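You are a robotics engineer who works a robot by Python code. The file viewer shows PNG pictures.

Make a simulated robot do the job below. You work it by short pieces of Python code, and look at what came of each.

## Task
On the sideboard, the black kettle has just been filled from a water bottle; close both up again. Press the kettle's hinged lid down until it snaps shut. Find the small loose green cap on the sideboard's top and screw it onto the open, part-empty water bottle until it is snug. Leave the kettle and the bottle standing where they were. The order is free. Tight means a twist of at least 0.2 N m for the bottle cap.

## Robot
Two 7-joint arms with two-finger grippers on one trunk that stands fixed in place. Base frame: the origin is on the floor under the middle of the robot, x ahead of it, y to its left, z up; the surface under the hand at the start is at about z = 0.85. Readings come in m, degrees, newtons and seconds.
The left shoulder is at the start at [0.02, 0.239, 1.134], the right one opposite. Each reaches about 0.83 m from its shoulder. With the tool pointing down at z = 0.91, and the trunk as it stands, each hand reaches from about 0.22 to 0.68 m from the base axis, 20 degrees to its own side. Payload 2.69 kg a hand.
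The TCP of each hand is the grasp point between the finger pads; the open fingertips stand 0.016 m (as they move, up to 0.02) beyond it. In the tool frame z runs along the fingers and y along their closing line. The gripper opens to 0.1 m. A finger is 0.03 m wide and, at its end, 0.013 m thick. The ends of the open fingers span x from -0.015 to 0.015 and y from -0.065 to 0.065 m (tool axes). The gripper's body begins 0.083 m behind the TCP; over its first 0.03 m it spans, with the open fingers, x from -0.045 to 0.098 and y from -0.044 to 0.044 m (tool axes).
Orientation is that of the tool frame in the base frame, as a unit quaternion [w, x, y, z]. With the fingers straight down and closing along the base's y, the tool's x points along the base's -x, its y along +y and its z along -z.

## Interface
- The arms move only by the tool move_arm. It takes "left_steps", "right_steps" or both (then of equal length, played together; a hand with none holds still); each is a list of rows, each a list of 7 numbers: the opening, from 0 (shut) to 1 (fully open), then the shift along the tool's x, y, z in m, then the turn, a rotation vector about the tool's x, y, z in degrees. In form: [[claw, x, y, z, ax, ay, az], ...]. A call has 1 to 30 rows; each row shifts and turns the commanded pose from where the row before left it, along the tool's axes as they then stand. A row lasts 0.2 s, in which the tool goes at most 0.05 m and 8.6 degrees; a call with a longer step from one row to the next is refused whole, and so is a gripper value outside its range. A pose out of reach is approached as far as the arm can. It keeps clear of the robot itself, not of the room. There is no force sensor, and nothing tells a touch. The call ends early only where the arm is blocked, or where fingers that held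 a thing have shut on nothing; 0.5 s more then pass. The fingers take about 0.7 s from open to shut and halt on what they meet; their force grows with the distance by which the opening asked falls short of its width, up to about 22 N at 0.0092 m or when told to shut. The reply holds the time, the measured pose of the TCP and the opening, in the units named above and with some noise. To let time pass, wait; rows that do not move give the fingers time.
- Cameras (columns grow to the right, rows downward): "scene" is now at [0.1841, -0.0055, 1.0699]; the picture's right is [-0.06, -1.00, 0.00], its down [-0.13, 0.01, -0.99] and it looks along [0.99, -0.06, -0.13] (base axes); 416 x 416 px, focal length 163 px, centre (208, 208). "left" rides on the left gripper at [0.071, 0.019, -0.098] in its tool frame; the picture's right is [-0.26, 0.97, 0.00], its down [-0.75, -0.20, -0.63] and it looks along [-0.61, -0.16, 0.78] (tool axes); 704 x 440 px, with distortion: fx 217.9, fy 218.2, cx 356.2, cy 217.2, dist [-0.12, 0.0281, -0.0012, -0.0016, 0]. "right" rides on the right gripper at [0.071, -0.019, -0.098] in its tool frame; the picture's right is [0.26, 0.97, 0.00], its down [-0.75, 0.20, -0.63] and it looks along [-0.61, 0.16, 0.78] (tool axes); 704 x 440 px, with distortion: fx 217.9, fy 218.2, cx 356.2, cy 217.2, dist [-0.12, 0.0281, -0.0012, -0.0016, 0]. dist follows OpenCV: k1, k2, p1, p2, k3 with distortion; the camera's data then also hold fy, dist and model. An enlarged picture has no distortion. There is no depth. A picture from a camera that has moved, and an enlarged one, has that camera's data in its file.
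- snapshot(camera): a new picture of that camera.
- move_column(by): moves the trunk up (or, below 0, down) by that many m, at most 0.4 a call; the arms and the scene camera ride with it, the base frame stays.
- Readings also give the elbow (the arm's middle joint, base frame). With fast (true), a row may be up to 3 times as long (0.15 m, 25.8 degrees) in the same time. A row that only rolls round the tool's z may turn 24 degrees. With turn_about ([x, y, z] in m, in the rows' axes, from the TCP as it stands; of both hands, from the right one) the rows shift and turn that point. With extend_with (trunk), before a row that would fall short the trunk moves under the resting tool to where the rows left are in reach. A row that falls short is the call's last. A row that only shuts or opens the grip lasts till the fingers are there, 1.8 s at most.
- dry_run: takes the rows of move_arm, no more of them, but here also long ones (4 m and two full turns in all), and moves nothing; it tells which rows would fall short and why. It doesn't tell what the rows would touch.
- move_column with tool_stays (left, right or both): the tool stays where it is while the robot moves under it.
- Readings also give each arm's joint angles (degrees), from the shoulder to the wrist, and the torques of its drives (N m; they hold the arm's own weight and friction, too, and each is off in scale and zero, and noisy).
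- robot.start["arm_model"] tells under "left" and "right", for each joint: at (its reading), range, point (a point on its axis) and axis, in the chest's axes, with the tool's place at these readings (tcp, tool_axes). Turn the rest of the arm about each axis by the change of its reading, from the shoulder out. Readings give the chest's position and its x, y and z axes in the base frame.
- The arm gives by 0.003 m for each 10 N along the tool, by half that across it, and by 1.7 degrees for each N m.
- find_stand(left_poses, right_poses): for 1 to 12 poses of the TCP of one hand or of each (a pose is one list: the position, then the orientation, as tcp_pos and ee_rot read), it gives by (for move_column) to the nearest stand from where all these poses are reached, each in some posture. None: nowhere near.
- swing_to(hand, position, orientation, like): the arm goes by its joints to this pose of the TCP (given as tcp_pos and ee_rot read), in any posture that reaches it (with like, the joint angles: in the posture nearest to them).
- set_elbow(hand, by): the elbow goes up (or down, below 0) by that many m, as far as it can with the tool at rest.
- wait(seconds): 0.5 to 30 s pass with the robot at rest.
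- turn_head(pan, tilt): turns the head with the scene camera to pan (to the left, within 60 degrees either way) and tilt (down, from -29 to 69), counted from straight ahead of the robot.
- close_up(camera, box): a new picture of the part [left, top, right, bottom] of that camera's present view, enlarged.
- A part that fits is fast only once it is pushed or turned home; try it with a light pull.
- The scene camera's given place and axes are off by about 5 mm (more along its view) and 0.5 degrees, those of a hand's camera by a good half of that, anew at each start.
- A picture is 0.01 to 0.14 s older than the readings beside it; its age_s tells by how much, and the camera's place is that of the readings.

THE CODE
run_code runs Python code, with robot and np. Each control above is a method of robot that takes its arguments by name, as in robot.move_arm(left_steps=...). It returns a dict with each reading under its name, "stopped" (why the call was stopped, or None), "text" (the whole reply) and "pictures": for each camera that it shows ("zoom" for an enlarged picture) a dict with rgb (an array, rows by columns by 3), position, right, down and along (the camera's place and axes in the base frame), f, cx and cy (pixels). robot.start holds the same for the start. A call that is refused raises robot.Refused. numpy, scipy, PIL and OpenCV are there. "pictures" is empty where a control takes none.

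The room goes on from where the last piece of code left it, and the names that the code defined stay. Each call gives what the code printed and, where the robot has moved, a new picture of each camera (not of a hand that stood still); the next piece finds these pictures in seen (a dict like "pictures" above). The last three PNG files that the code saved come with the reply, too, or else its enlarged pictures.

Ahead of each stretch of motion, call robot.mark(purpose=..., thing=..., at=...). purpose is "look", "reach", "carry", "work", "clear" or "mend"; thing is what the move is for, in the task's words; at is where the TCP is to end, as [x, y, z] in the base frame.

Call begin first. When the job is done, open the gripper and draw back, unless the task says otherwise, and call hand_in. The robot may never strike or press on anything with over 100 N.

Request:
begin()

```text
The code runs in /workdir/runs/start0.
t: 0.0
left_tcp_pos: [0.4115, 0.1289, 1.3527]
left_ee_rot: [-0.001, 0.001, 1.0, 0.001]
left_finger_gap: 0.0999
left_joint angles: [164.8, -1.1, 22.7, 55.7, -5.6, -108.9, 20.4]
left_joint torques: [11.54, 1.9, 0.55, -7.91, -0.07, -0.09, 0.08]
left_elbow: [0.1311, 0.2214, 1.4385]
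right_tcp_pos: [0.4962, -0.3238, 1.3123]
right_ee_rot: [-0.001, 0.0, 1.0, -0.001]
right_finger_gap: 0.0998
right_joint angles: [150.5, 6.8, -5.4, 40.3, -3.2, -108.7, -9.2]
right_joint torques: [13.98, -2.37, 0.18, -5.75, 0.05, 0.09, -0.04]
right_elbow: [0.2062, -0.2817, 1.3988]
trunk travel left (down, up): [-0.361, 0.329]
chest position: [0.0202, -0.0001, 1.1336]
chest axes: [[0.9999, 0.0, -0.0173], [0.0, 1.0, 0.0], [0.0173, 0.0, 0.9999]]
head pan, tilt: [-3.3, 6.6]
at 0 s; pictures: scene, right, left
```

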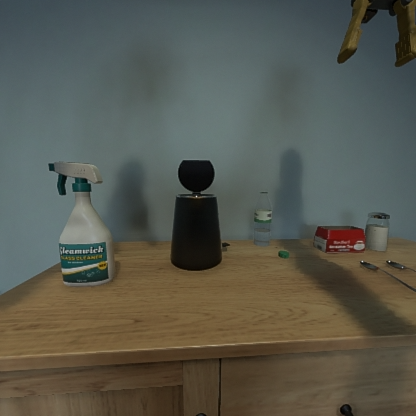

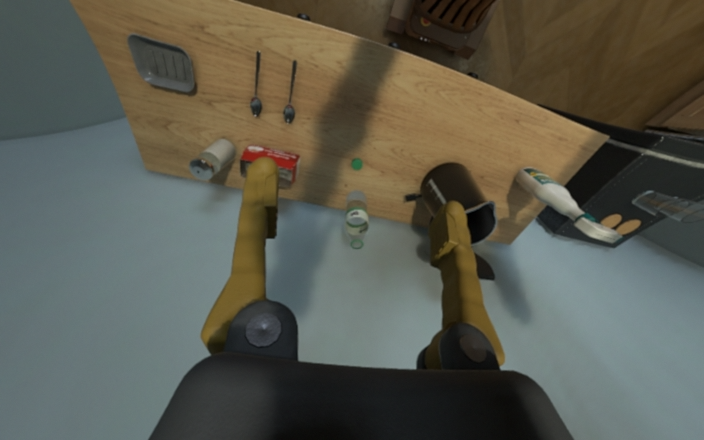

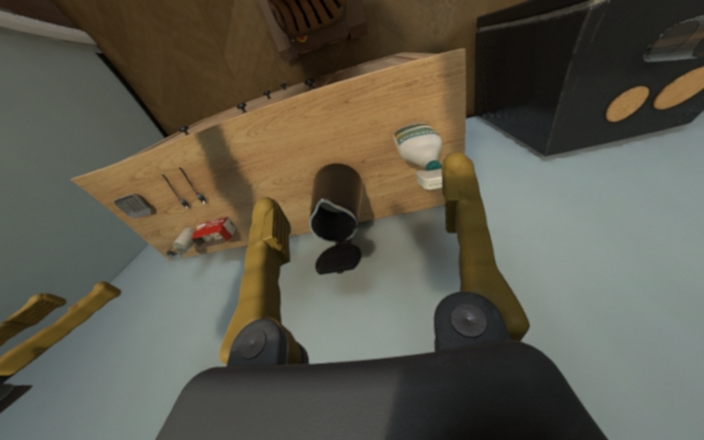

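```python
import json
print(robot.start.keys())
for k,v in robot.start['pictures'].items():
    print(k,{a:(b if a!='rgb' else b.shape) for a,b in v.items()})
print(robot.start['arm_model'])
from PIL import Image
Z={}
def zoom(cam,box,name):
    r=robot.close_up(camera=cam,box=box)
    p=r['pictures']['zoom']; Z[name]=p
    Image.fromarray(p['rgb']).save(name+'.png')
    print(name,{a:(b if a!='rgb' else b.shape) for a,b in p.items()})
    return p
zoom('scene',[140,150,270,280],'k_s')
zoom('scene',[230,185,310,265],'b_s')
zoom('right',[320,150,430,260],'b_r')
```

```text
dict_keys(['stopped', 'text', 't', 'left_tcp_pos', 'left_ee_rot', 'left_finger_gap', 'left_joint angles', 'left_joint torques', 'left_elbow', 'right_tcp_pos', 'right_ee_rot', 'right_finger_gap', 'right_joint angles', 'right_joint torques', 'right_elbow', 'trunk travel left (down, up)', 'chest position', 'chest axes', 'head pan, tilt', 'pictures', 'arm_model'])
scene {'position': array([ 0.1841, -0.0055,  1.0699]), 'right': array([-0.0575, -0.9983,  0.001 ]), 'down': array([-0.1313,  0.0066, -0.9913]), 'along': array([ 0.9897, -0.0571, -0.1315]), 'f': 163.1, 'cx': 208.0, 'cy': 208.0, 'age_s': 0.021, 'rgb': (416, 416, 3)}
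right {'position': array([ 0.4241, -0.3422,  1.411 ]), 'right': array([-2.599e-01,  9.657e-01,  7.000e-04]), 'down': array([0.7513, 0.2017, 0.6284]), 'along': array([ 0.6066,  0.1639, -0.7779]), 'f': 217.9, 'cx': 356.2, 'cy': 217.2, 'fy': 218.2, 'dist': array([-0.12  ,  0.0281, -0.0012, -0.0016,  0.    ]), 'model': 'radial', 'age_s': 0.026, 'rgb': (440, 704, 3)}
left {'position': array([0.3427, 0.1479, 1.4516]), 'right': array([2.572e-01, 9.664e-01, 7.000e-04]), 'down': array([ 0.7519, -0.2005,  0.6281]), 'along': array([ 0.6071, -0.161 , -0.7782]), 'f': 217.9, 'cx': 356.2, 'cy': 217.2, 'fy': 218.2, 'dist': array([-0.12  ,  0.0281, -0.0012, -0.0016,  0.    ]), 'model': 'radial', 'age_s': 0.036, 'rgb': (440, 704, 3)}
{'left': {'at': [164.76, -1.07, 22.73, 55.72, -5.59, -108.86, 20.37], 'range': [[-66.0, 170.0], [-23.0, 147.0], [-147.0, 147.0], [2.0, 144.0], [-164.0, 164.0], [-115.0, 115.0], [-172.0, 172.0]], 'point': [[0.0004, 0.1698, 0.0004], [0.0004, 0.2388, 0.0004], [0.0242, 0.237, 0.0942], [0.1062, 0.2214, 0.3059], [0.1807, 0.196, 0.3671], [0.358, 0.1292, 0.4384], [0.3598, 0.1293, 0.3834]], 'axis': [[0.0, -1.0, 0.0], [-0.9692, 0.0, 0.2462], [-0.2462, 0.0186, -0.9691], [0.3788, 0.9222, -0.0785], [-0.8758, 0.3297, -0.3524], [-0.3478, -0.9375, -0.0127], [-0.0335, -0.0011, 0.9994]], 'slides': [False, False, False, False, False, False, False], 'tcp': [0.3648, 0.1295, 0.2335], 'tool_axes': [[-0.9994, 0.0001, -0.0335], [0.0, 1.0, 0.0011], [0.0335, 0.0011, -0.9994]]}, 'right': {'at': [150.5, 6.79, -5.44, 40.34, -3.2, -108.73, -9.21], 'range': [[-66.0, 170.0], [-23.0, 147.0], [-147.0, 147.0], [2.0, 144.0], [-164.0, 164.0], [-115.0, 115.0], [-172.0, 172.0]], 'point': [[0.0004, -0.1698, 0.0004], [0.0004, -0.2388, 0.0004], [0.0463, -0.2502, 0.0848], [0.1789, -0.2797, 0.2674], [0.2564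, -0.2942, 0.3285], [0.4434, -0.3248, 0.3995], [0.4452, -0.3247, 0.3446]], 'axis': [[0.0, -1.0, 0.0], [0.8787, 0.0, -0.4773], [0.474, -0.1182, 0.8726], [0.1395, 0.9885, 0.0581], [0.9241, -0.151, 0.3511], [-0.1591, -0.9872, -0.0058], [0.0323, 0.0007, -0.9995]], 'slides': [False, False, False, False, False, False, False], 'tcp': [0.4501, -0.3246, 0.1946], 'tool_axes': [[-0.9995, -0.0009, -0.0323], [-0.0009, 1.0, 0.0007], [0.0323, 0.0007, -0.9995]]}}
k_s {'position': array([ 0.1841, -0.0055,  1.0699]), 'right': array([-0.0575, -0.9983,  0.001 ]), 'down': array([-0.1313,  0.0066, -0.9913]), 'along': array([ 0.9897, -0.0571, -0.1315]), 'f': 521.9, 'cx': 217.6, 'cy': 185.6, 'age_s': 0.021, 'rgb': (416, 416, 3)}
b_s {'position': array([ 0.1841, -0.0055,  1.0699]), 'right': array([-0.0575, -0.9983,  0.001 ]), 'down': array([-0.1313,  0.0066, -0.9913]), 'along': array([ 0.9897, -0.0571, -0.1315]), 'f': 848.1, 'cx': -114.4, 'cy': 119.6, 'age_s': 0.021, 'rgb': (416, 416, 3)}
b_r {'position': array([ 0.4241, -0.3422,  1.411 ]), 'right': array([-2.599e-01,  9.657e-01,  7.000e-04]), 'down': array([0.7513, 0.2017, 0.6284]), 'along': array([ 0.6066,  0.1639, -0.7779]), 'f': 855.8, 'cx': 274.9, 'cy': 270.2, 'age_s': 0.026, 'rgb': (442, 704, 3)}
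at 0 s; pictures: k_s.png, b_s.png, b_r.png
```

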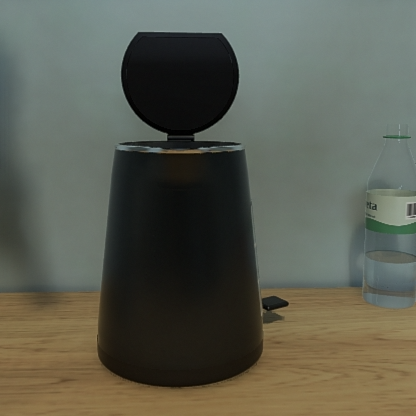

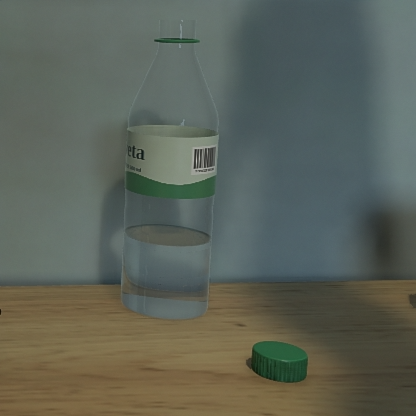

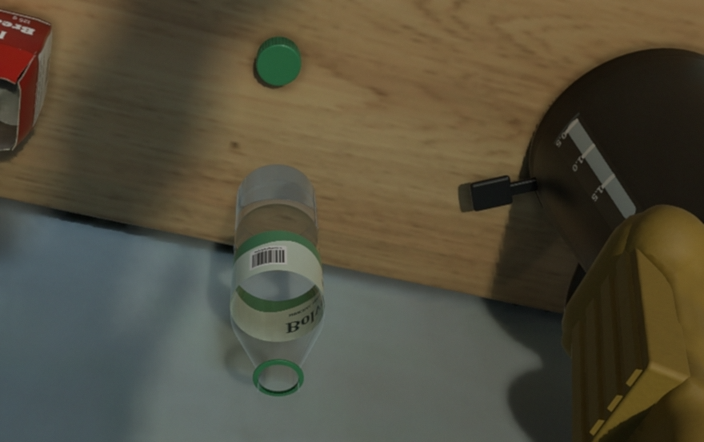

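```python
zoom('left',[280,155,410,285],'k_l')
zoom('right',[395,150,535,290],'k_r')
zoom('scene',[162,150,232,220],'k_s2')
```

```text
k_l {'position': array([0.3427, 0.1479, 1.4516]), 'right': array([2.572e-01, 9.664e-01, 7.000e-04]), 'down': array([ 0.7519, -0.2005,  0.6281]), 'along': array([ 0.6071, -0.161 , -0.7782]), 'f': 723.0, 'cx': 390.4, 'cy': 210.7, 'age_s': 0.036, 'rgb': (442, 704, 3)}
k_r {'position': array([ 0.4241, -0.3422,  1.411 ]), 'right': array([-2.599e-01,  9.657e-01,  7.000e-04]), 'down': array([0.7513, 0.2017, 0.6284]), 'along': array([ 0.6066,  0.1639, -0.7779]), 'f': 625.5, 'cx': 12.5, 'cy': 210.5, 'age_s': 0.026, 'rgb': (442, 704, 3)}
k_s2 {'position': array([ 0.1841, -0.0055,  1.0699]), 'right': array([-0.0575, -0.9983,  0.001 ]), 'down': array([-0.1313,  0.0066, -0.9913]), 'along': array([ 0.9897, -0.0571, -0.1315]), 'f': 969.3, 'cx': 273.4, 'cy': 344.7, 'age_s': 0.021, 'rgb': (416, 416, 3)}
at 0 s; pictures: k_l.png, k_r.png, k_s2.png
```

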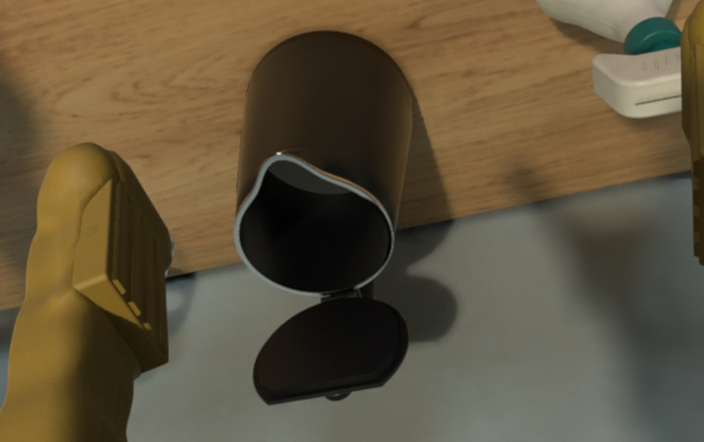

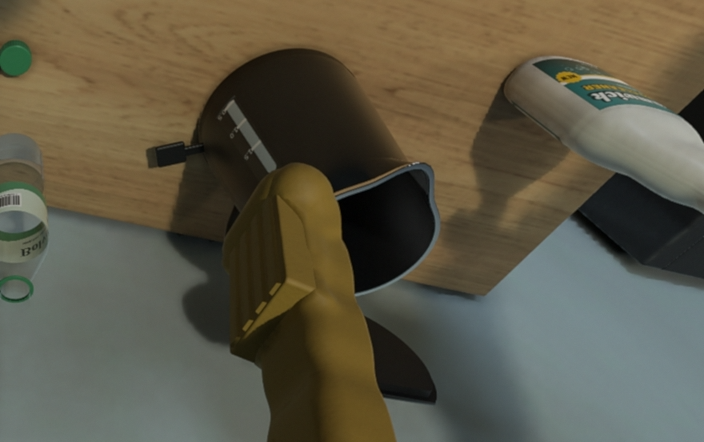

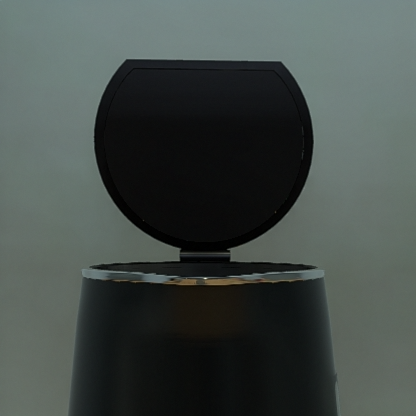

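```python
import cv2
from scipy.spatial.transform import Rotation as Rot
np.set_printoptions(precision=4,suppress=True)
def ray(p,u,v):
    if 'dist' in p and p.get('dist') is not None:
        K=np.array([[p['f'],0,p['cx']],[0,p['fy'],p['cy']],[0,0,1]])
        x,y=cv2.undistortPoints(np.array([[[u,v]]],float),K,np.array(p['dist']))[0,0]
    else:
        x=(u-p['cx'])/p['f'];y=(v-p['cy'])/p['f']
    d=x*np.array(p['right'])+y*np.array(p['down'])+np.array(p['along'])
    return np.array(p['position']),d/np.linalg.norm(d)
def tri(*obs):
    A=np.zeros((3,3));b=np.zeros(3);rs=[]
    for p,u,v in obs:
        if isinstance(p,str):p=Z[p]
        o,d=ray(p,u,v);M=np.eye(3)-np.outer(d,d);A+=M;b+=M@o;rs.append((o,M))
    X=np.linalg.solve(A,b)
    return X,np.array([np.linalg.norm(M@(X-o)) for o,M in rs])
def onz(p,u,v,z):
    if isinstance(p,str):p=Z[p]
    o,d=ray(p,u,v);return o+d*(z-o[2])/d[2]
def proj(p,X):
    if isinstance(p,str):p=Z[p]
    X=np.atleast_2d(X)-p['position']
    c=np.stack([X@p['right'],X@p['down'],X@p['along']],1)
    if p.get('dist') is not None:
        K=np.array([[p['f'],0,p['cx']],[0,p['fy'],p['cy']],[0,0,1]])
        return cv2.projectPoints(c,np.zeros(3),np.zeros(3),K,np.array(p['dist']))[0][:,0]
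    return np.stack([p['cx']+p['f']*c[:,0]/c[:,2],p['cy']+p['f']*c[:,1]/c[:,2]],1)
print('lid +y',tri(('k_s2',126,59),('k_l',381,386)))
print('lid -y',tri(('k_s2',281,61),('k_l',268,404)))
print('lid +y r',tri(('k_s2',126,59),('k_l',381,386),('k_r',436,402)))
print('hinge',tri(('k_s2',205,256),('k_l',341,295)))
print('spout',tri(('k_s2',200,280),('k_l',280,155),('k_r',429,166)))
print('cap top',tri(('b_s',280,351),('b_r',278,65)))
print('ring',tri(('b_s',177,40.5),('b_r',278,377)))
print('switch end',tri(('k_s',281,304),('b_r',465,197)))
zoom('scene',[245,182,281,218],'n_s')
zoom('right',[332,215,382,265],'n_r')
zoom('scene',[266,236,302,272],'c_s')
```

```text
lid +y (array([0.718 , 0.042 , 1.1526]), array([0.0002, 0.0002]))
lid -y (array([ 0.7186, -0.0392,  1.1519]), array([0.0012, 0.0012]))
lid +y r (array([0.7151, 0.0428, 1.1536]), array([0.0017, 0.0012, 0.0016]))
hinge (array([0.7317, 0.0028, 1.0472]), array([0.0014, 0.0014]))
spout (array([0.592 , 0.0044, 1.0461]), array([0.0038, 0.0007, 0.0037]))
cap top (array([ 0.6731, -0.275 ,  0.8607]), array([0.0043, 0.0043]))
ring (array([ 0.7829, -0.2461,  1.0486]), array([0.0041, 0.0041]))
switch end (array([ 0.7417, -0.1068,  0.8631]), array([0.0026, 0.0026]))
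n_s {'position': array([ 0.1841, -0.0055,  1.0699]), 'right': array([-0.0575, -0.9983,  0.001 ]), 'down': array([-0.1313,  0.0066, -0.9913]), 'along': array([ 0.9897, -0.0571, -0.1315]), 'f': 1884.7, 'cx': -427.6, 'cy': 300.4, 'age_s': 0.021, 'rgb': (416, 416, 3)}
n_r {'position': array([ 0.4241, -0.3422,  1.411 ]), 'right': array([-0.2599,  0.9657,  0.0007]), 'down': array([0.7513, 0.2017, 0.6284]), 'along': array([ 0.6066,  0.1639, -0.7779]), 'f': 1909.4, 'cx': 344.5, 'cy': 19.4, 'age_s': 0.026, 'rgb': (442, 704, 3)}
c_s {'position': array([ 0.1841, -0.0055,  1.0699]), 'right': array([-0.0575, -0.9983,  0.001 ]), 'down': array([-0.1313,  0.0066, -0.9913]), 'along': array([ 0.9897, -0.0571, -0.1315]), 'f': 1884.7, 'cx': -670.2, 'cy': -323.6, 'age_s': 0.021, 'rgb': (416, 416, 3)}
at 0 s; pictures: n_s.png, n_r.png, c_s.png
```

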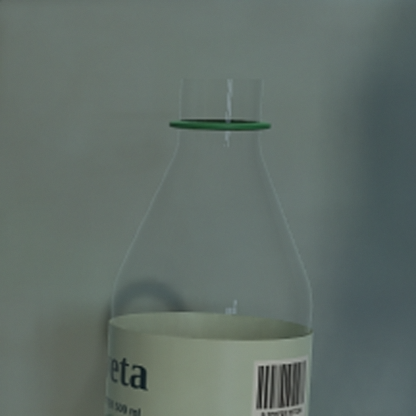

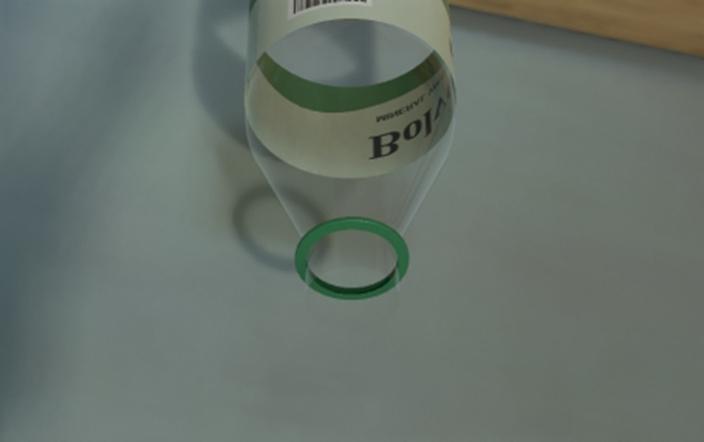

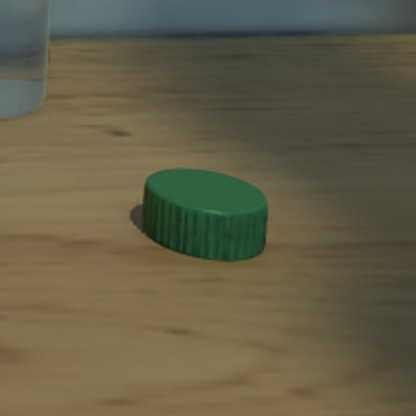

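```python
S0=robot.start['pictures']
for uv in [(236,232),(393,240),(315,293),(280,155),(360,185)]:
    print('rim',onz('k_l',*uv,1.046))
print('base front',onz('k_s',180,386,0.85),onz('k_l',325,31,0.85))
print('back edge',onz('b_r',400,281,0.85),onz('b_r',20,203,0.85),onz('k_l',600,192,0.85),onz('b_s',300,281,0.85))
print('front edge',onz(S0['scene'],200,346,0.85),onz(S0['scene'],400,335,0.85),onz(S0['right'],400,50,0.85),onz(S0['left'],350,79,0.85))
print('bottle base',onz('b_s',165,319,0.85),onz('b_r',277,165,0.85))
print('spray',tri((S0['scene'],82,186),('k_l',652,35)), onz(S0['scene'],88,285,0.85))
print('tea box',onz(S0['scene'],325,253,0.85),onz(S0['scene'],314,248,0.85),tri((S0['scene'],330,230),('b_r',53,20)))
print('label top',tri(('n_s',211,325),('n_r',352,98)))
print('ring',tri(('n_s',220,125),('n_r',352,258)))
def Q(R):
    q=Rot.from_matrix(R).as_quat();return [q[3],q[0],q[1],q[2]]
def RM(q): return Rot.from_quat([q[1],q[2],q[3],q[0]]).as_matrix()
RD=np.diag([-1.,1,-1])
def ori(yaw=0,tilt=0,roll=0):
    return Rot.from_euler('z',yaw,degrees=True).as_matrix()@Rot.from_euler('y',-tilt,degrees=True).as_matrix()@RD@Rot.from_euler('z',roll,degrees=True).as_matrix()
def P(p,R): return [float(a) for a in list(p)+Q(R)]
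for name,h,p,R in [('cap R0','right',[.673,-.275,.87],ori(0,0)),('cap R12','right',[.670,-.275,.87],ori(0,12)),('cap R16','right',[.668,-.275,.87],ori(0,16)),('cap L','left',[.673,-.275,.87],ori(-38,50)),
   ('bottle L','left',[.783,-.246,.96],ori(-32,85)),('bottle R','right',[.783,-.246,.96],ori(0,70)),('bottle top R','right',[.783,-.246,1.07],ori(0,0)),
   ('lid L50','left',[.74,0,1.15],ori(-18,50)),('lid L55','left',[.74,0,1.15],ori(-18,55)),('press','left',[.64,0,1.07],ori(-18,22)),('screw','left',[.47,-.10,1.08],ori(0,0))]:
    r=robot.find_stand(**{h+'_poses':[P(p,R)]})
    print(name,r['text'])
zoom('left',[310,235,370,280],'lid_l')
zoom('right',[410,190,490,280],'fin_r')
zoom('scene',[326,0,416,90],'fin_s')
```

```text
rim [ 0.6493 -0.0514  1.046 ]
rim [0.6867 0.0586 1.046 ]
rim [ 0.7248 -0.0154  1.046 ]
rim [0.5929 0.0041 1.046 ]
rim [0.6313 0.0494 1.046 ]
base front [0.5891 0.002  0.85  ] [0.5983 0.02   0.85  ]
back edge [ 0.8454 -0.118   0.85  ] [ 0.8479 -0.4368  0.85  ] [0.8443 0.2421 0.85  ] [ 0.8284 -0.3795  0.85  ]
front edge [ 0.3839 -0.0061  0.85  ] [ 0.3839 -0.3046  0.85  ] [ 0.3942 -0.2522  0.85  ] [0.3936 0.1196 0.85  ]
bottle base [ 0.7515 -0.2376  0.85  ] [ 0.761  -0.2494  0.85  ]
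spray (array([0.5545, 0.2453, 1.0704]), array([0.0003, 0.0003])) [0.5395 0.2438 0.85  ]
tea box [ 0.6803 -0.4251  0.85  ] [ 0.7252 -0.4196  0.85  ] (array([ 0.6506, -0.4122,  0.936 ]), array([0.0027, 0.0027]))
label top (array([ 0.7827, -0.2459,  0.9832]), array([0.0042, 0.0042]))
ring (array([ 0.7829, -0.2461,  1.0485]), array([0.0042, 0.0042]))
cap R0 by: None
cap R12 by: None
cap R16 by: None
cap L by: None
bottle L by: None
bottle R by: -0.1
bottle top R by: None
lid L50 by: None
lid L55 by: 0.1
press by: 0.1
screw by: 0.2
lid_l {'position': array([0.3427, 0.1479, 1.4516]), 'right': array([0.2572, 0.9664, 0.0007]), 'down': array([ 0.7519, -0.2005,  0.6281]), 'along': array([ 0.6071, -0.161 , -0.7782]), 'f': 2094.2, 'cx': 510.1, 'cy': -171.1, 'age_s': 0.036, 'rgb': (442, 704, 3)}
fin_r {'position': array([ 0.4241, -0.3422,  1.411 ]), 'right': array([-0.2599,  0.9657,  0.0007]), 'down': array([0.7513, 0.2017, 0.6284]), 'along': array([ 0.6066,  0.1639, -0.7779]), 'f': 1011.0, 'cx': -103.9, 'cy': 132.1, 'age_s': 0.026, 'rgb': (442, 704, 3)}
fin_s {'position': array([ 0.1841, -0.0055,  1.0699]), 'right': array([-0.0575, -0.9983,  0.001 ]), 'down': array([-0.1313,  0.0066, -0.9913]), 'along': array([ 0.9897, -0.0571, -0.1315]), 'f': 753.9, 'cx': -545.4, 'cy': 961.4, 'age_s': 0.021, 'rgb': (416, 416, 3)}
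at 0 s; pictures: scene, lid_l.png, fin_r.png, fin_s.png
```

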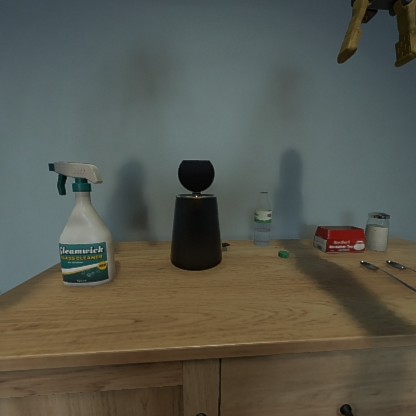

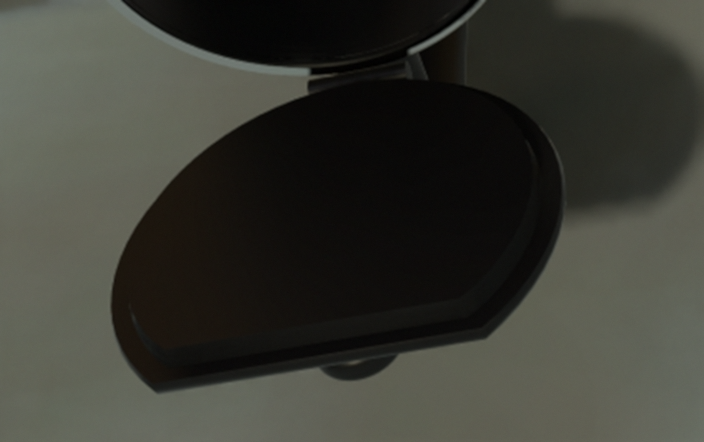

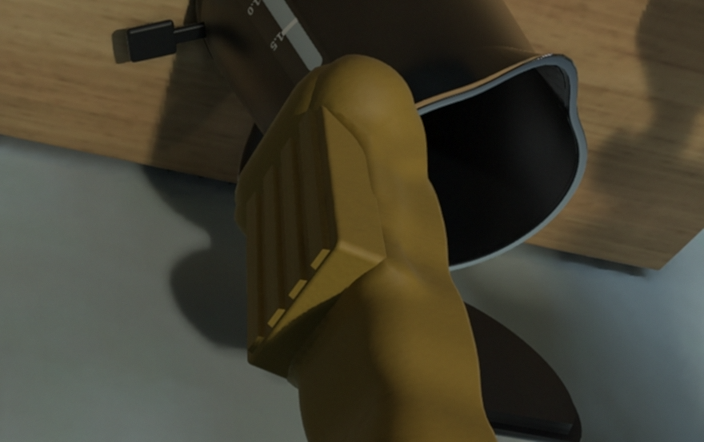

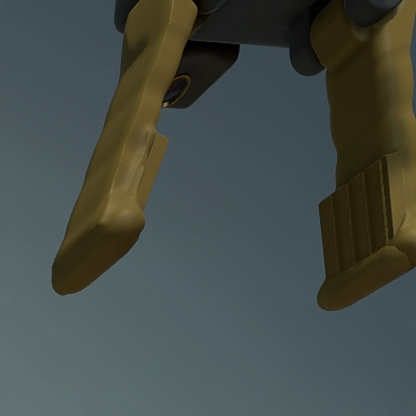

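```python
from scipy.optimize import least_squares
AM=robot.start['arm_model']
CH={'p':np.array(robot.start['chest position']),'R':np.array(robot.start['chest axes']).T}
def fk(h,q,ch=None,pts=False):
    ch=ch or CH
    m=AM[h];R=np.eye(3);t=np.zeros(3);Ps=[]
    for i in range(7):
        a=np.array(m['axis'][i]);a/=np.linalg.norm(a);p=np.array(m['point'][i])
        Ps.append(R@p+t)
        Ri=Rot.from_rotvec(a*np.radians(q[i]-m['at'][i])).as_matrix()
        t=t+R@(p-Ri@p);R=R@Ri
    X=ch['p']+ch['R']@(R@np.array(m['tcp'])+t);RR=ch['R']@R@np.array(m['tool_axes']).T
    if pts:return X,RR,np.array([ch['p']+ch['R']@p for p in Ps])
    return X,RR
for h in ['left','right']:
    print(fk(h,robot.start[h+'_joint angles'],pts=True))
def rows_between(p0,R0,p1,R1,g):
    return [float(g)]+list(R0.T@(np.array(p1)-p0))+list(Rot.from_matrix(R0.T@R1).as_rotvec(degrees=True))
CMD={h:[np.array(robot.start[h+'_tcp_pos']),RM(robot.start[h+'_ee_rot']),1.0] for h in ['left','right']}
def dry(h,poses):
    p,R,g=CMD[h];rows=[]
    for p1,R1 in poses:
        rows.append(rows_between(p,R,p1,R1,g));p,R=np.array(p1),R1
    r=robot.dry_run(**{h+'_steps':rows});return r
for t in [10,15,20,25,30]:
    r=dry('right',[([.675-.013*np.sin(np.radians(t)),-.275,.87],ori(0,t))]);print(t,r['text'])
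print(r.keys())
for t in [50,55,60]:
    r=dry('left',[([.74,0,1.15],ori(-18,t))]);print(t,r['text'])
r=dry('left',[([.47,-.1,1.08],ori(0,0))]);print(r['text'])
zoom('right',[220,150,310,250],'fin_r2')
zoom('left',[0,265,140,405],'fin_l2')
```

```text
(array([0.3888, 0.1295, 1.361 ]), array([[-0.9999, -0.001 ,  0.0166],
       [-0.0009,  1.    ,  0.002 ],
       [-0.0166,  0.002 , -0.9999]]), array([[0.0206, 0.1697, 1.134 ],
       [0.0206, 0.2387, 1.134 ],
       [0.046 , 0.2368, 1.2274],
       [0.1315, 0.2211, 1.4377],
       [0.207 , 0.1957, 1.4977],
       [0.3854, 0.129 , 1.566 ],
       [0.3863, 0.1291, 1.511 ]]))
(array([ 0.4738, -0.3246,  1.3206]), array([[-0.9999, -0.0012,  0.0163],
       [-0.0012,  1.    ,  0.001 ],
       [-0.0163,  0.001 , -0.9999]]), array([[ 0.0206, -0.1699,  1.134 ],
       [ 0.0206, -0.2389,  1.134 ],
       [ 0.068 , -0.2503,  1.2176],
       [ 0.2037, -0.2798,  1.3979],
       [ 0.2822, -0.2943,  1.4577],
       [ 0.4704, -0.3249,  1.5256],
       [ 0.4713, -0.3247,  1.4706]]))
10 every row is in reach
15 every row is in reach
20 every row is in reach
25 every row is in reach
30 every row is in reach
dict_keys(['stopped', 'text', 'every row is in reach', 'pictures'])
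50 every row is in reach
55 every row is in reach
60 every row is in reach
left hand would fall short: row 1 (row 1: the arm would meet the robot's body; short by 0.011 m and 0.0 degrees; another posture of the arm reaches the last pose; with extend_with the robot looks for a place from which the rows are in reach)
fin_r2 {'position': array([ 0.4241, -0.3422,  1.411 ]), 'right': array([-0.2599,  0.9657,  0.0007]), 'down': array([0.7513, 0.2017, 0.6284]), 'along': array([ 0.6066,  0.1639, -0.7779]), 'f': 914.4, 'cx': 750.9, 'cy': 296.7, 'age_s': 0.026, 'rgb': (442, 704, 3)}
fin_l2 {'position': array([0.3427, 0.1479, 1.4516]), 'right': array([0.2572, 0.9664, 0.0007]), 'down': array([ 0.7519, -0.2005,  0.6281]), 'along': array([ 0.6071, -0.161 , -0.7782]), 'f': 593.7, 'cx': 1210.5, 'cy': -145.2, 'age_s': 0.036, 'rgb': (442, 704, 3)}
at 0 s; pictures: scene, fin_r2.png, fin_l2.png
```

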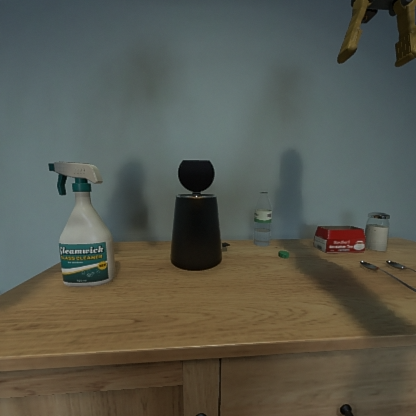

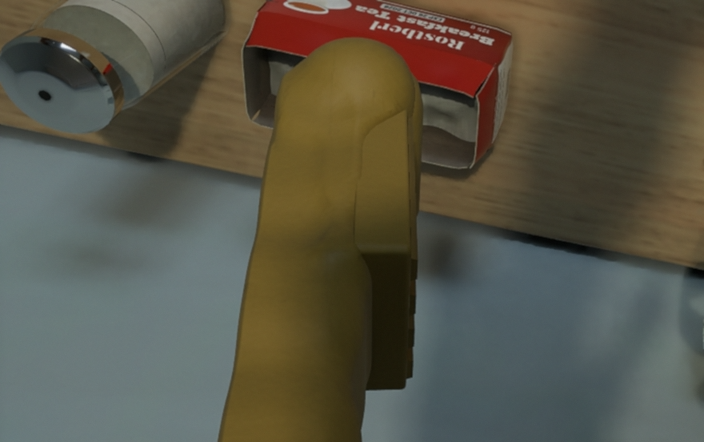

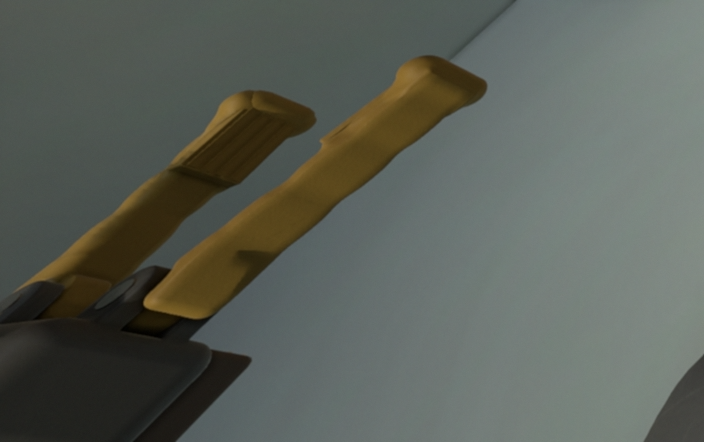

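```python
from PIL import ImageDraw
def overlay(p,pts_list,name,scale=1):
    if isinstance(p,str):p=Z[p]
    im=Image.fromarray(p['rgb']).resize((p['rgb'].shape[1]*scale,p['rgb'].shape[0]*scale),Image.LANCZOS);d=ImageDraw.Draw(im)
    for X,c in pts_list:
        for u,v in proj(p,X):
            u*=scale;v*=scale
            d.ellipse([u-1.5,v-1.5,u+1.5,v+1.5],fill=c)
    im.save(name+'.png')
p,R,_=CMD['right']
tips=np.array([[x,y,0.016] for x in(-.015,.015) for y in (-.058,.058)]+[[0,0,0]])
pf,Rf,Ps=fk('right',robot.start['right_joint angles'],pts=True)
overlay('fin_s',[(p+tips@R.T,'red'),(pf+tips@Rf.T,'cyan')],'o1')
overlay('fin_l2',[(p+tips@R.T,'red'),(pf+tips@Rf.T,'cyan')],'o2')
overlay(S0['right'],[(p+tips@R.T,'red'),(pf+tips@Rf.T,'cyan')],'o3')
```

```text
at 0 s; pictures: o1.png, o2.png, o3.png
```

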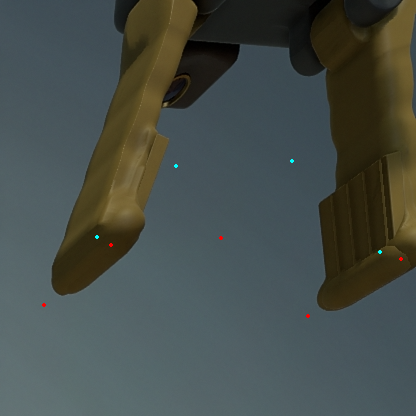

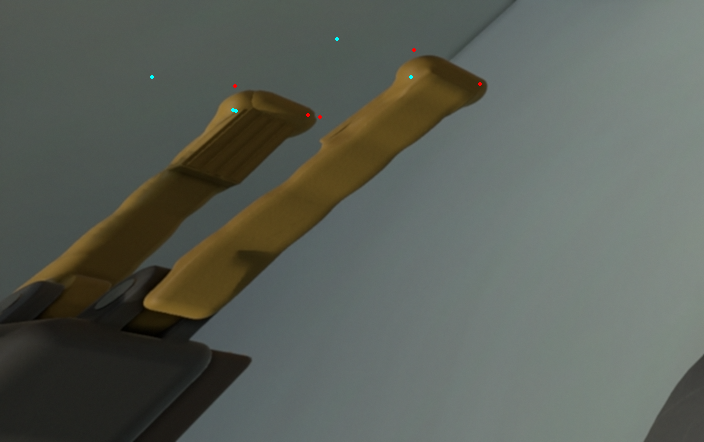

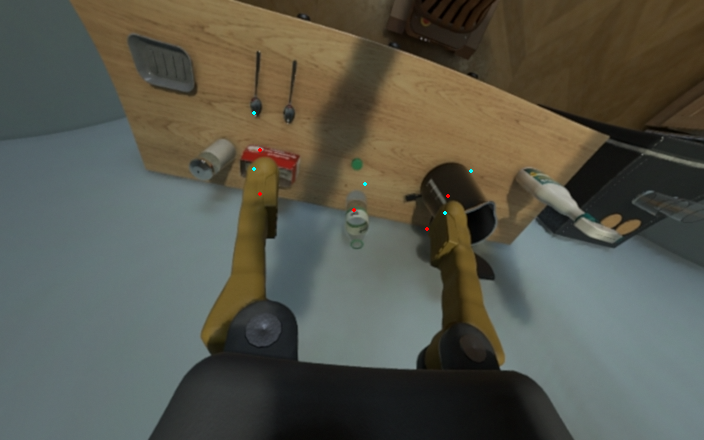

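```python
Rc=Rot.from_euler('y',0.0166).as_matrix()
CH={'p':Rc@np.array(robot.start['chest position']),'R':Rc@np.array(robot.start['chest axes']).T}
for h in ['left','right']: print(fk(h,robot.start[h+'_joint angles'])[0],robot.start[h+'_tcp_pos'])
def cam_tool(pic,h):
    # tool pose implied by a hand camera's data
    s=1 if h=='right' else -1
    return None
p,R,_=CMD['right']
def mirror_tri(a,b):
    o1,d1=ray(Z[a[0]],*a[1:]);o2,d2=ray(Z[b[0]],*b[1:])
    o=np.array([.071,-.019,-.098]);d1=R.T@d1;d2=R.T@d2*[1,-1,1];o2=o*[1,-1,1]
    A=np.zeros((3,3));bb=np.zeros(3)
    for oo,d in((o,d1),(o2,d2)):
        M=np.eye(3)-np.outer(d,d);A+=M;bb+=M@oo
    return np.linalg.solve(A,bb), o+d1*(0.012-o[0])/d1[0], o2+d2*(0.012-o[0])/d2[0]
print(mirror_tri(('fin_r',325,107),('fin_r2',406,111)))
print(mirror_tri(('fin_r',335,241),('fin_r2',409,251)))
print(mirror_tri(('fin_r',248,362),('fin_r2',405,388)))
print(mirror_tri(('fin_r',360,56),('fin_r2',362,38)))
Z['r0']=S0['right']
print('pivot',mirror_tri(('r0',473,345),('r0',263,330)))
for xy in [(.47,-.10),(.50,-.10),(.50,-.07),(.50,-.04),(.47,-.04),(.52,-.05),(.47,0),(.5,0),(.48,-.13),(.52,-.1)]:
    for z in (1.09,.87):
        r=dry('left',[([*xy,z],ori(0,0))]);print(xy,z,r['text'][:200])
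for t in [0,3,5,7]:
    r=dry('right',[([.675-.013*np.sin(np.radians(t)),-.275,.87],ori(0,t))]);print(t,r['text'])
```

```text
[0.4113 0.1295 1.3544] [0.4115, 0.1289, 1.3527]
[ 0.4957 -0.3246  1.3125] [0.4962, -0.3238, 1.3123]
(array([ 0.0204,  0.0409, -0.0149]), array([ 0.012 ,  0.0512, -0.0006]), array([ 0.012 ,  0.0445, -0.0016]))
(array([ 0.0196,  0.0349, -0.0353]), array([ 0.012 ,  0.0431, -0.0255]), array([ 0.012 ,  0.0372, -0.0266]))
(array([ 0.0036,  0.0345, -0.0362]), array([ 0.012 ,  0.0279, -0.0438]), array([ 0.012 ,  0.0326, -0.0441]))
(array([ 0.0216,  0.0485, -0.0045]), array([0.012 , 0.062 , 0.0143]), array([0.012 , 0.0542, 0.0133]))
pivot (array([ 0.0217,  0.026 , -0.0787]), array([ 0.012 ,  0.035 , -0.0743]), array([ 0.012 ,  0.0273, -0.0755]))
(0.47, -0.1) 1.09 left hand would fall short: row 1 (row 1: the arm would meet the robot's body; short by 0.008 m and 0.0 degrees; another posture of the arm reaches the last pose; with extend_with the robot looks for 
(0.47, -0.1) 0.87 every row is in reach
(0.5, -0.1) 1.09 left hand would fall short: row 1 (row 1: the arm would meet the robot's body; short by 0.031 m and 0.0 degrees; the last pose is in reach with the trunk moved by 0.05 m; with extend_with the robot lo
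(0.5, -0.1) 0.87 every row is in reach
(0.5, -0.07) 1.09 every row is in reach
(0.5, -0.07) 0.87 every row is in reach
(0.5, -0.04) 1.09 every row is in reach
(0.5, -0.04) 0.87 every row is in reach
(0.47, -0.04) 1.09 every row is in reach
(0.47, -0.04) 0.87 every row is in reach
(0.52, -0.05) 1.09 every row is in reach
(0.52, -0.05) 0.87 every row is in reach
(0.47, 0) 1.09 every row is in reach
(0.47, 0) 0.87 every row is in reach
(0.5, 0) 1.09 every row is in reach
(0.5, 0) 0.87 every row is in reach
(0.48, -0.13) 1.09 left hand would fall short: row 1 (row 1: the arm would meet the robot's body; short by 0.057 m and 0.0 degrees; the last pose is in reach with the trunk moved by 0.15 m; with extend_with the robot lo
(0.48, -0.13) 0.87 left hand would fall short: row 1 (row 1: the arm would meet the robot's body; short by 0.033 m and 0.0 degrees; another posture of the arm reaches the last pose; with extend_with the robot looks for 
(0.52, -0.1) 1.09 left hand would fall short: row 1 (row 1: the arm would meet the robot's body; short by 0.047 m and 0.0 degrees; the last pose is in reach with the trunk moved by 0.1 m; with extend_with the robot loo
(0.52, -0.1) 0.87 left hand would fall short: row 1 (row 1: the arm would meet the robot's body; short by 0.022 m and 0.0 degrees; another posture of the arm reaches the last pose; with extend_with the robot looks for 
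0 right hand would fall short: row 1 (row 1: the arm is stretched; short by 0.088 m and 0.0 degrees; no clear posture reaches the last pose from here; it does with the tool turned by [0.0, -30.0, 0.0] degrees about the base axes; with extend_with the robot looks for a place from which the rows are in reach)
3 right hand would fall short: row 1 (row 1: the arm is stretched; short by 0.061 m and 0.0 degrees; no clear posture reaches the last pose from here; it does with the tool turned by [0.0, -30.0, 0.0] degrees about the base axes; with extend_with the robot looks for a place from which the rows are in reach)
5 right hand would fall short: row 1 (row 1: the arm is stretched; short by 0.036 m and 0.0 degrees; no clear posture reaches the last pose from here; it does with the tool turned by [0.0, -30.0, 0.0] degrees about the base axes; with extend_with the robot looks for a place from which the rows are in reach)
7 right hand would fall short: row 1 (row 1: the arm is stretched; short by 0.022 m and 0.0 degrees; no clear posture reaches the last pose from here; it does with the tool turned by [21.0, -21.0, 3.0] degrees about the base axes; with extend_with the robot looks for a place from which the rows are in reach)
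at 0 s; pictures: scene
```

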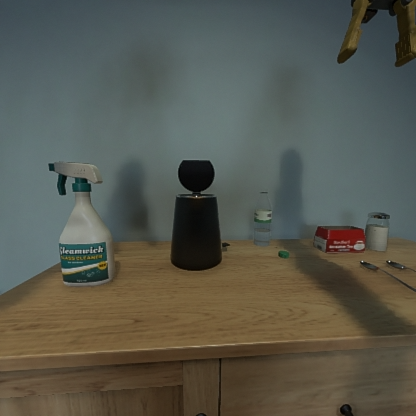

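```python
from scipy.interpolate import CubicSpline, PchipInterpolator
# state: x,y,z,yaw,tilt,roll,grip
ST={h:np.array(list(robot.start[h+'_tcp_pos'])+[0,0,0,1.0]) for h in ['left','right']}
def pose(s): return np.array(s[:3]),ori(*s[3:6])
def path(s0,wps,v=0.04,w=7.5,n=None,ramp=2.0):
    W=np.array([s0]+[list(x) for x in wps],float)
    def cost(a,b):
        pa,Ra=pose(a);pb,Rb=pose(b)
        return max(np.linalg.norm(pb-pa)/v,np.degrees(Rot.from_matrix(Ra.T@Rb).magnitude())/w,1e-6)
    u=np.r_[0,np.cumsum([cost(a,b) for a,b in zip(W[:-1],W[1:])])]
    f=PchipInterpolator(u,W)
    uu=np.linspace(0,u[-1],300);D=f(uu)
    c=np.r_[0,np.cumsum([cost(a,b) for a,b in zip(D[:-1],D[1:])])]
    if n is None:n=int(np.ceil(c[-1]+ramp))
    t=np.linspace(0,n,n*50+1);rr=min(ramp,n/2)
    sp=np.minimum(1,np.minimum(t,n-t)/rr);s=np.cumsum(sp);s=(s-s[0])/(s[-1]-s[0])
    return f(np.interp(s[50::50]*c[-1],c,uu))
def to_rows(h,states):
    p,R,_=CMD[h];rows=[]
    for s in states:
        p1,R1=pose(s);rows.append([float(a) for a in rows_between(p,R,p1,R1,np.clip(s[6],0,1))]);p,R=p1,R1
    return rows
def check(**k):
    a={h+'_steps':to_rows(h,s) for h,s in k.items()}
    for h,r in a.items():
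        r=np.array(r);print(h,len(r),'max step',np.linalg.norm(r[:,1:4],axis=1).max().round(4),np.linalg.norm(r[:,4:],axis=1).max().round(2))
    print(robot.dry_run(**a)['text'])
LOG=[]
def report(r,hs=('left','right')):
    print('t',r['t'],'stopped',r['stopped'],'chest',r['chest position'],r['chest axes'][0])
    for h in hs:
        p=np.array(r[h+'_tcp_pos']);R=RM(r[h+'_ee_rot'])
        print(h,'tcp',p,'err mm',((p-CMD[h][0])*1000).round(1),'rot err',Rot.from_matrix(R@CMD[h][1].T).as_rotvec(degrees=True).round(2),'gap',r[h+'_finger_gap'])
        print('   q',r[h+'_joint angles'],'tau',r[h+'_joint torques'],'elbow',r[h+'_elbow'])
def go(opts={},**k):
    r=robot.move_arm(**{h+'_steps':to_rows(h,s) for h,s in k.items()},**opts)
    for h,s in k.items():
        ST[h]=np.array(s[-1]);p,R=pose(s[-1]);CMD[h]=[p,R,s[-1][6]]
    LOG.append(r);report(r,list(k))
    if r['stopped']:print(r['text'])
    return r
def ik(h,p,R,q0):
    lo,hi=np.array(AM[h]['range']).T
    def res(q):
        X,RR=fk(h,q);return np.r_[(X-p)*1000,Rot.from_matrix(RR@R.T).as_rotvec(degrees=True)*3,(q-q0)*0.01]
    s=least_squares(res,np.clip(q0,lo+.01,hi-.01),bounds=(lo,hi));return s.x,np.linalg.norm(s.fun[:6])
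o,d=ray(Z['lid_l'],355,372)
for x in (.725,.73,.735,.74,.745,.75):print('knob',o+d*(x-o[0])/d[0])
print(tri(('k_s2',126,59),('lid_l',488,335)),tri(('k_s2',281,61),('lid_l',157,389)))
H=np.array([0.7305,0.002,1.047])
def lidpt(phi,r,t,y):
    a=np.radians(phi);return np.array([H[0]-r*np.cos(a)+t*np.sin(a),y,H[2]+r*np.sin(a)+t*np.cos(a)])
for yaw in (0,-10,-18):
  for t in (40,44,48,52):
    R=ori(yaw,t);p=lidpt(83,.106,.004,.01)-R@[.015+.009,0,-.001]
    print(yaw,t,p,dry('left',[(p,R)])['text'][:110])
```

```text
knob [0.725  0.009  1.1512]
knob [0.73   0.0071 1.1472]
knob [0.735  0.0053 1.1433]
knob [0.74   0.0035 1.1394]
knob [0.745  0.0017 1.1354]
knob [ 0.75   -0.0001  1.1315]
(array([0.7183, 0.0426, 1.1525]), array([0.0004, 0.0004])) (array([ 0.7188, -0.0391,  1.1519]), array([0.0013, 0.0013]))
0 40 [0.7406 0.01   1.1674] left hand would fall short: row 1 (row 1: the arm is stretched; short by 0.096 m and 9.0 degrees; no clear pos
0 44 [0.7395 0.01   1.1686] left hand would fall short: row 1 (row 1: the arm would meet the robot's body; short by 0.073 m and 9.0 degree
0 48 [0.7384 0.01   1.1699] left hand would fall short: row 1 (row 1: the arm would meet the robot's body; short by 0.029 m and 3.0 degree
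0 52 [0.7371 0.01   1.171 ] every row is in reach
-10 40 [0.7403 0.0067 1.1674] left hand would fall short: row 1 (row 1: the arm is stretched; short by 0.082 m and 8.0 degrees; no clear pos
-10 44 [0.7392 0.0069 1.1686] left hand would fall short: row 1 (row 1: the arm is stretched; short by 0.044 m and 5.0 degrees; the last pos
-10 48 [0.7381 0.0071 1.1699] left hand would fall short: row 1 (row 1: the arm is stretched; short by 0.011 m and 1.0 degrees; the last pos
-10 52 [0.7369 0.0073 1.171 ] every row is in reach
-18 40 [0.7396 0.0041 1.1674] left hand would fall short: row 1 (row 1: the arm is stretched; short by 0.079 m and 8.0 degrees; the last pos
-18 44 [0.7386 0.0045 1.1686] left hand would fall short: row 1 (row 1: the arm is stretched; short by 0.043 m and 5.0 degrees; the last pos
-18 48 [0.7375 0.0048 1.1699] left hand would fall short: row 1 (row 1: the arm is stretched; short by 0.008 m and 1.0 degrees; the last pos
-18 52 [0.7364 0.0052 1.171 ] every row is in reach
at 0 s; pictures: scene
```

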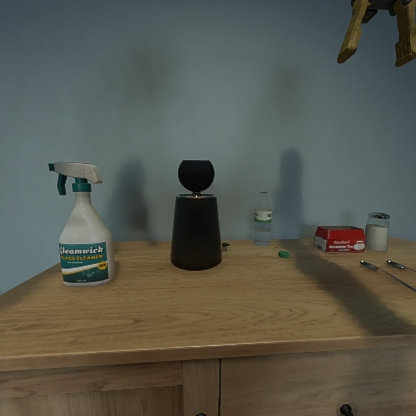

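```python
def lidstate(phi,tilt,yaw,clear=0.0,g=0.42):
    R=ori(yaw,tilt)
    if tilt>90-phi:
        p=lidpt(phi,.106,.004,.002)-R@[.015+clear,0,.0125-.014]
    else:
        p=lidpt(phi,.092,.004+.0065+clear,.002)-R@[.0085,0,.0125]
    return np.r_[p,yaw,tilt,0,g]
hook=lidstate(83,55,-6,0.009)
pre=hook.copy();pre[:3]+=ori(-6,55)@[-.012,0,-.05];pre[4]=52
tr1=path(ST['left'],[pre,hook],v=.035,w=6.5)
print(tr1)
check(left=tr1)
phis=[83,80,74,66,57,48,39,31,24,18,13,10]
arc=np.array([lidstate(f,np.interp(f,[0,20,50,83],[19,27,41,54.5]),np.interp(f,[0,83],[-2,-6]),c) for f,c in zip(phis,[.004]+[0]*20)])
print(arc)
check(left=np.r_[tr1,arc,[lidstate(0,19,-2),lidstate(0,19,-2,-.008)]])
q=np.array(robot.start['left_joint angles'])
for s in np.r_[tr1,arc][::2]:
    q,e=ik('left',*pose(s),q);X,RR,Ps=fk('left',q,pts=True);print(q.round(0),round(e,2),Ps[3],Ps[5])
```

```text
[[ 0.4184  0.1246  1.3518 -0.2247  1.5951  0.      0.9783]
 [ 0.4393  0.1121  1.3484 -0.8881  6.3179  0.      0.9141]
 [ 0.4678  0.0955  1.3419 -1.759  12.5705  0.      0.83  ]
 [ 0.4965  0.0797  1.3331 -2.591  18.6426  0.      0.7495]
 [ 0.5251  0.0648  1.3222 -3.3599 24.404   0.      0.6752]
 [ 0.5534  0.0512  1.3092 -4.0537 29.8153  0.      0.6081]
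 [ 0.5814  0.0389  1.2943 -4.6603 34.842   0.      0.5495]
 [ 0.6091  0.0281  1.2777 -5.1681 39.4558  0.      0.5004]
 [ 0.6364  0.019   1.2596 -5.5655 43.6345  0.      0.462 ]
 [ 0.6633  0.0115  1.2403 -5.8411 47.3605  0.      0.4354]
 [ 0.69    0.006   1.2199 -5.983  50.6199  0.      0.4216]
 [ 0.7153  0.0023  1.1976 -6.     53.2647  0.      0.42  ]
 [ 0.7313  0.0007  1.178  -6.     54.6123  0.      0.42  ]
 [ 0.7365  0.0004  1.1715 -6.     55.      0.      0.42  ]]
left_steps 14 max step 0.034 6.31
every row is in reach
[[ 0.7337  0.0007  1.1673 -6.     54.5     0.      0.42  ]
 [ 0.7262  0.001   1.1632 -5.8554 53.2727  0.      0.42  ]
 [ 0.7157  0.001   1.1607 -5.5663 50.8182  0.      0.42  ]
 [ 0.7022  0.001   1.1555 -5.1807 47.5455  0.      0.42  ]
 [ 0.6879  0.001   1.1474 -4.747  43.8636  0.      0.42  ]
 [ 0.6752  0.0021  1.1374 -4.3133 40.0667  0.      0.42  ]
 [ 0.6652  0.002   1.1282 -3.8795 35.8667  0.      0.42  ]
 [ 0.6576  0.002   1.1185 -3.494  32.1333  0.      0.42  ]
 [ 0.6521  0.0019  1.1091 -3.1566 28.8667  0.      0.42  ]
 [ 0.6484  0.0019  1.1004 -2.8675 26.2     0.      0.42  ]
 [ 0.6458  0.0019  1.0928 -2.6265 24.2     0.      0.42  ]
 [ 0.6447  0.0019  1.0881 -2.4819 23.      0.      0.42  ]]
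left_steps 28 max step 0.034 6.31
every row is in reach
[ 165.   -2.   23.   56.   -6. -107.   20.] 0.0 [0.1565 0.2187 1.4347] [0.4128 0.1246 1.5568]
[162.  -5.  23.  55.  -8. -95.  20.] 0.0 [0.1668 0.2012 1.4288] [0.4232 0.0968 1.542 ]
[160.  -8.  23.  56. -10. -79.  20.] 0.0 [0.1788 0.1843 1.4206] [0.4406 0.0697 1.5089]
[156. -11.  22.  58. -12. -62.  22.] 0.0 [0.1962 0.1682 1.4079] [0.4647 0.0484 1.4626]
[150. -14.  19.  58. -15. -47.  24.] 0.0 [0.2219 0.1513 1.3863] [0.4956 0.0326 1.4081]
[142. -17.  14.  54. -17. -36.  27.] 0.0 [0.2555 0.1353 1.3514] [0.5324 0.0224 1.3501]
[132. -20.  10.  47. -19. -30.  30.] 0.0 [0.2864 0.1259 1.3099] [0.5651 0.0181 1.2968]
[131. -20.   9.  47. -19. -29.  30.] 0.0 [0.289  0.1248 1.3055] [0.5678 0.0181 1.2864]
[134. -20.  11.  51. -18. -31.  30.] 0.0 [0.2804 0.1252 1.3177] [0.5576 0.0163 1.2903]
[136. -19.  14.  55. -17. -37.  29.] 0.0 [0.2721 0.1271 1.3291] [0.5464 0.0127 1.2953]
[136. -18.  16.  55. -15. -45.  28.] 0.0 [0.2735 0.1299 1.329 ] [0.5454 0.0101 1.2944]
[133. -18.  17.  51. -14. -52.  27.] 0.0 [0.2826 0.1309 1.3181] [0.5534 0.0073 1.2886]
[131. -18.  17.  48. -13. -57.  26.] 0.0 [0.2915 0.1307 1.3057] [0.5619 0.0056 1.2798]
at 0 s; pictures: scene
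```

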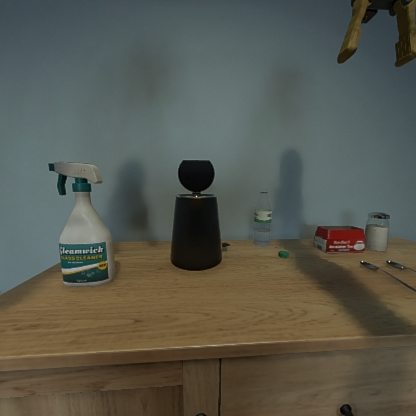

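```python
robot.mark(purpose='reach',thing="kettle's hinged lid",at=[float(a) for a in hook[:3]])
r=go(left=tr1)
zoom('scene',[140,110,260,230],'a')
zoom('left',[270,130,450,290],'b')
```

```text
t 5.0 stopped None chest [0.0202, -0.0001, 1.1338] [0.9999, 0.0, -0.0173]
left tcp [0.7358 0.0006 1.1732] err mm [-0.7  0.2  1.7] rot err [0.1  0.17 0.36] gap 0.0429
   q [126.4, -9.8, 35.8, 45.0, -59.6, -38.0, 45.8] tau [20.84, 3.78, 2.39, -8.92, -0.46, 0.33, 0.04] elbow [0.286, 0.1674, 1.302]
a {'position': array([ 0.1842, -0.0055,  1.0701]), 'right': array([-0.0575, -0.9983,  0.0009]), 'down': array([-0.1313,  0.0066, -0.9913]), 'along': array([ 0.9897, -0.0571, -0.1315]), 'f': 565.4, 'cx': 235.7, 'cy': 339.7, 'age_s': 0.052, 'rgb': (416, 416, 3)}
b {'position': array([0.6174, 0.032 , 1.1737]), 'right': array([0.2443, 0.9467, 0.2101]), 'down': array([-0.1003, -0.1909,  0.9765]), 'along': array([ 0.9645, -0.2596,  0.0484]), 'f': 578.2, 'cx': 340.2, 'cy': 240.6, 'age_s': 0.033, 'rgb': (442, 704, 3)}
at 5 s; pictures: scene, left, a.png, b.png
```

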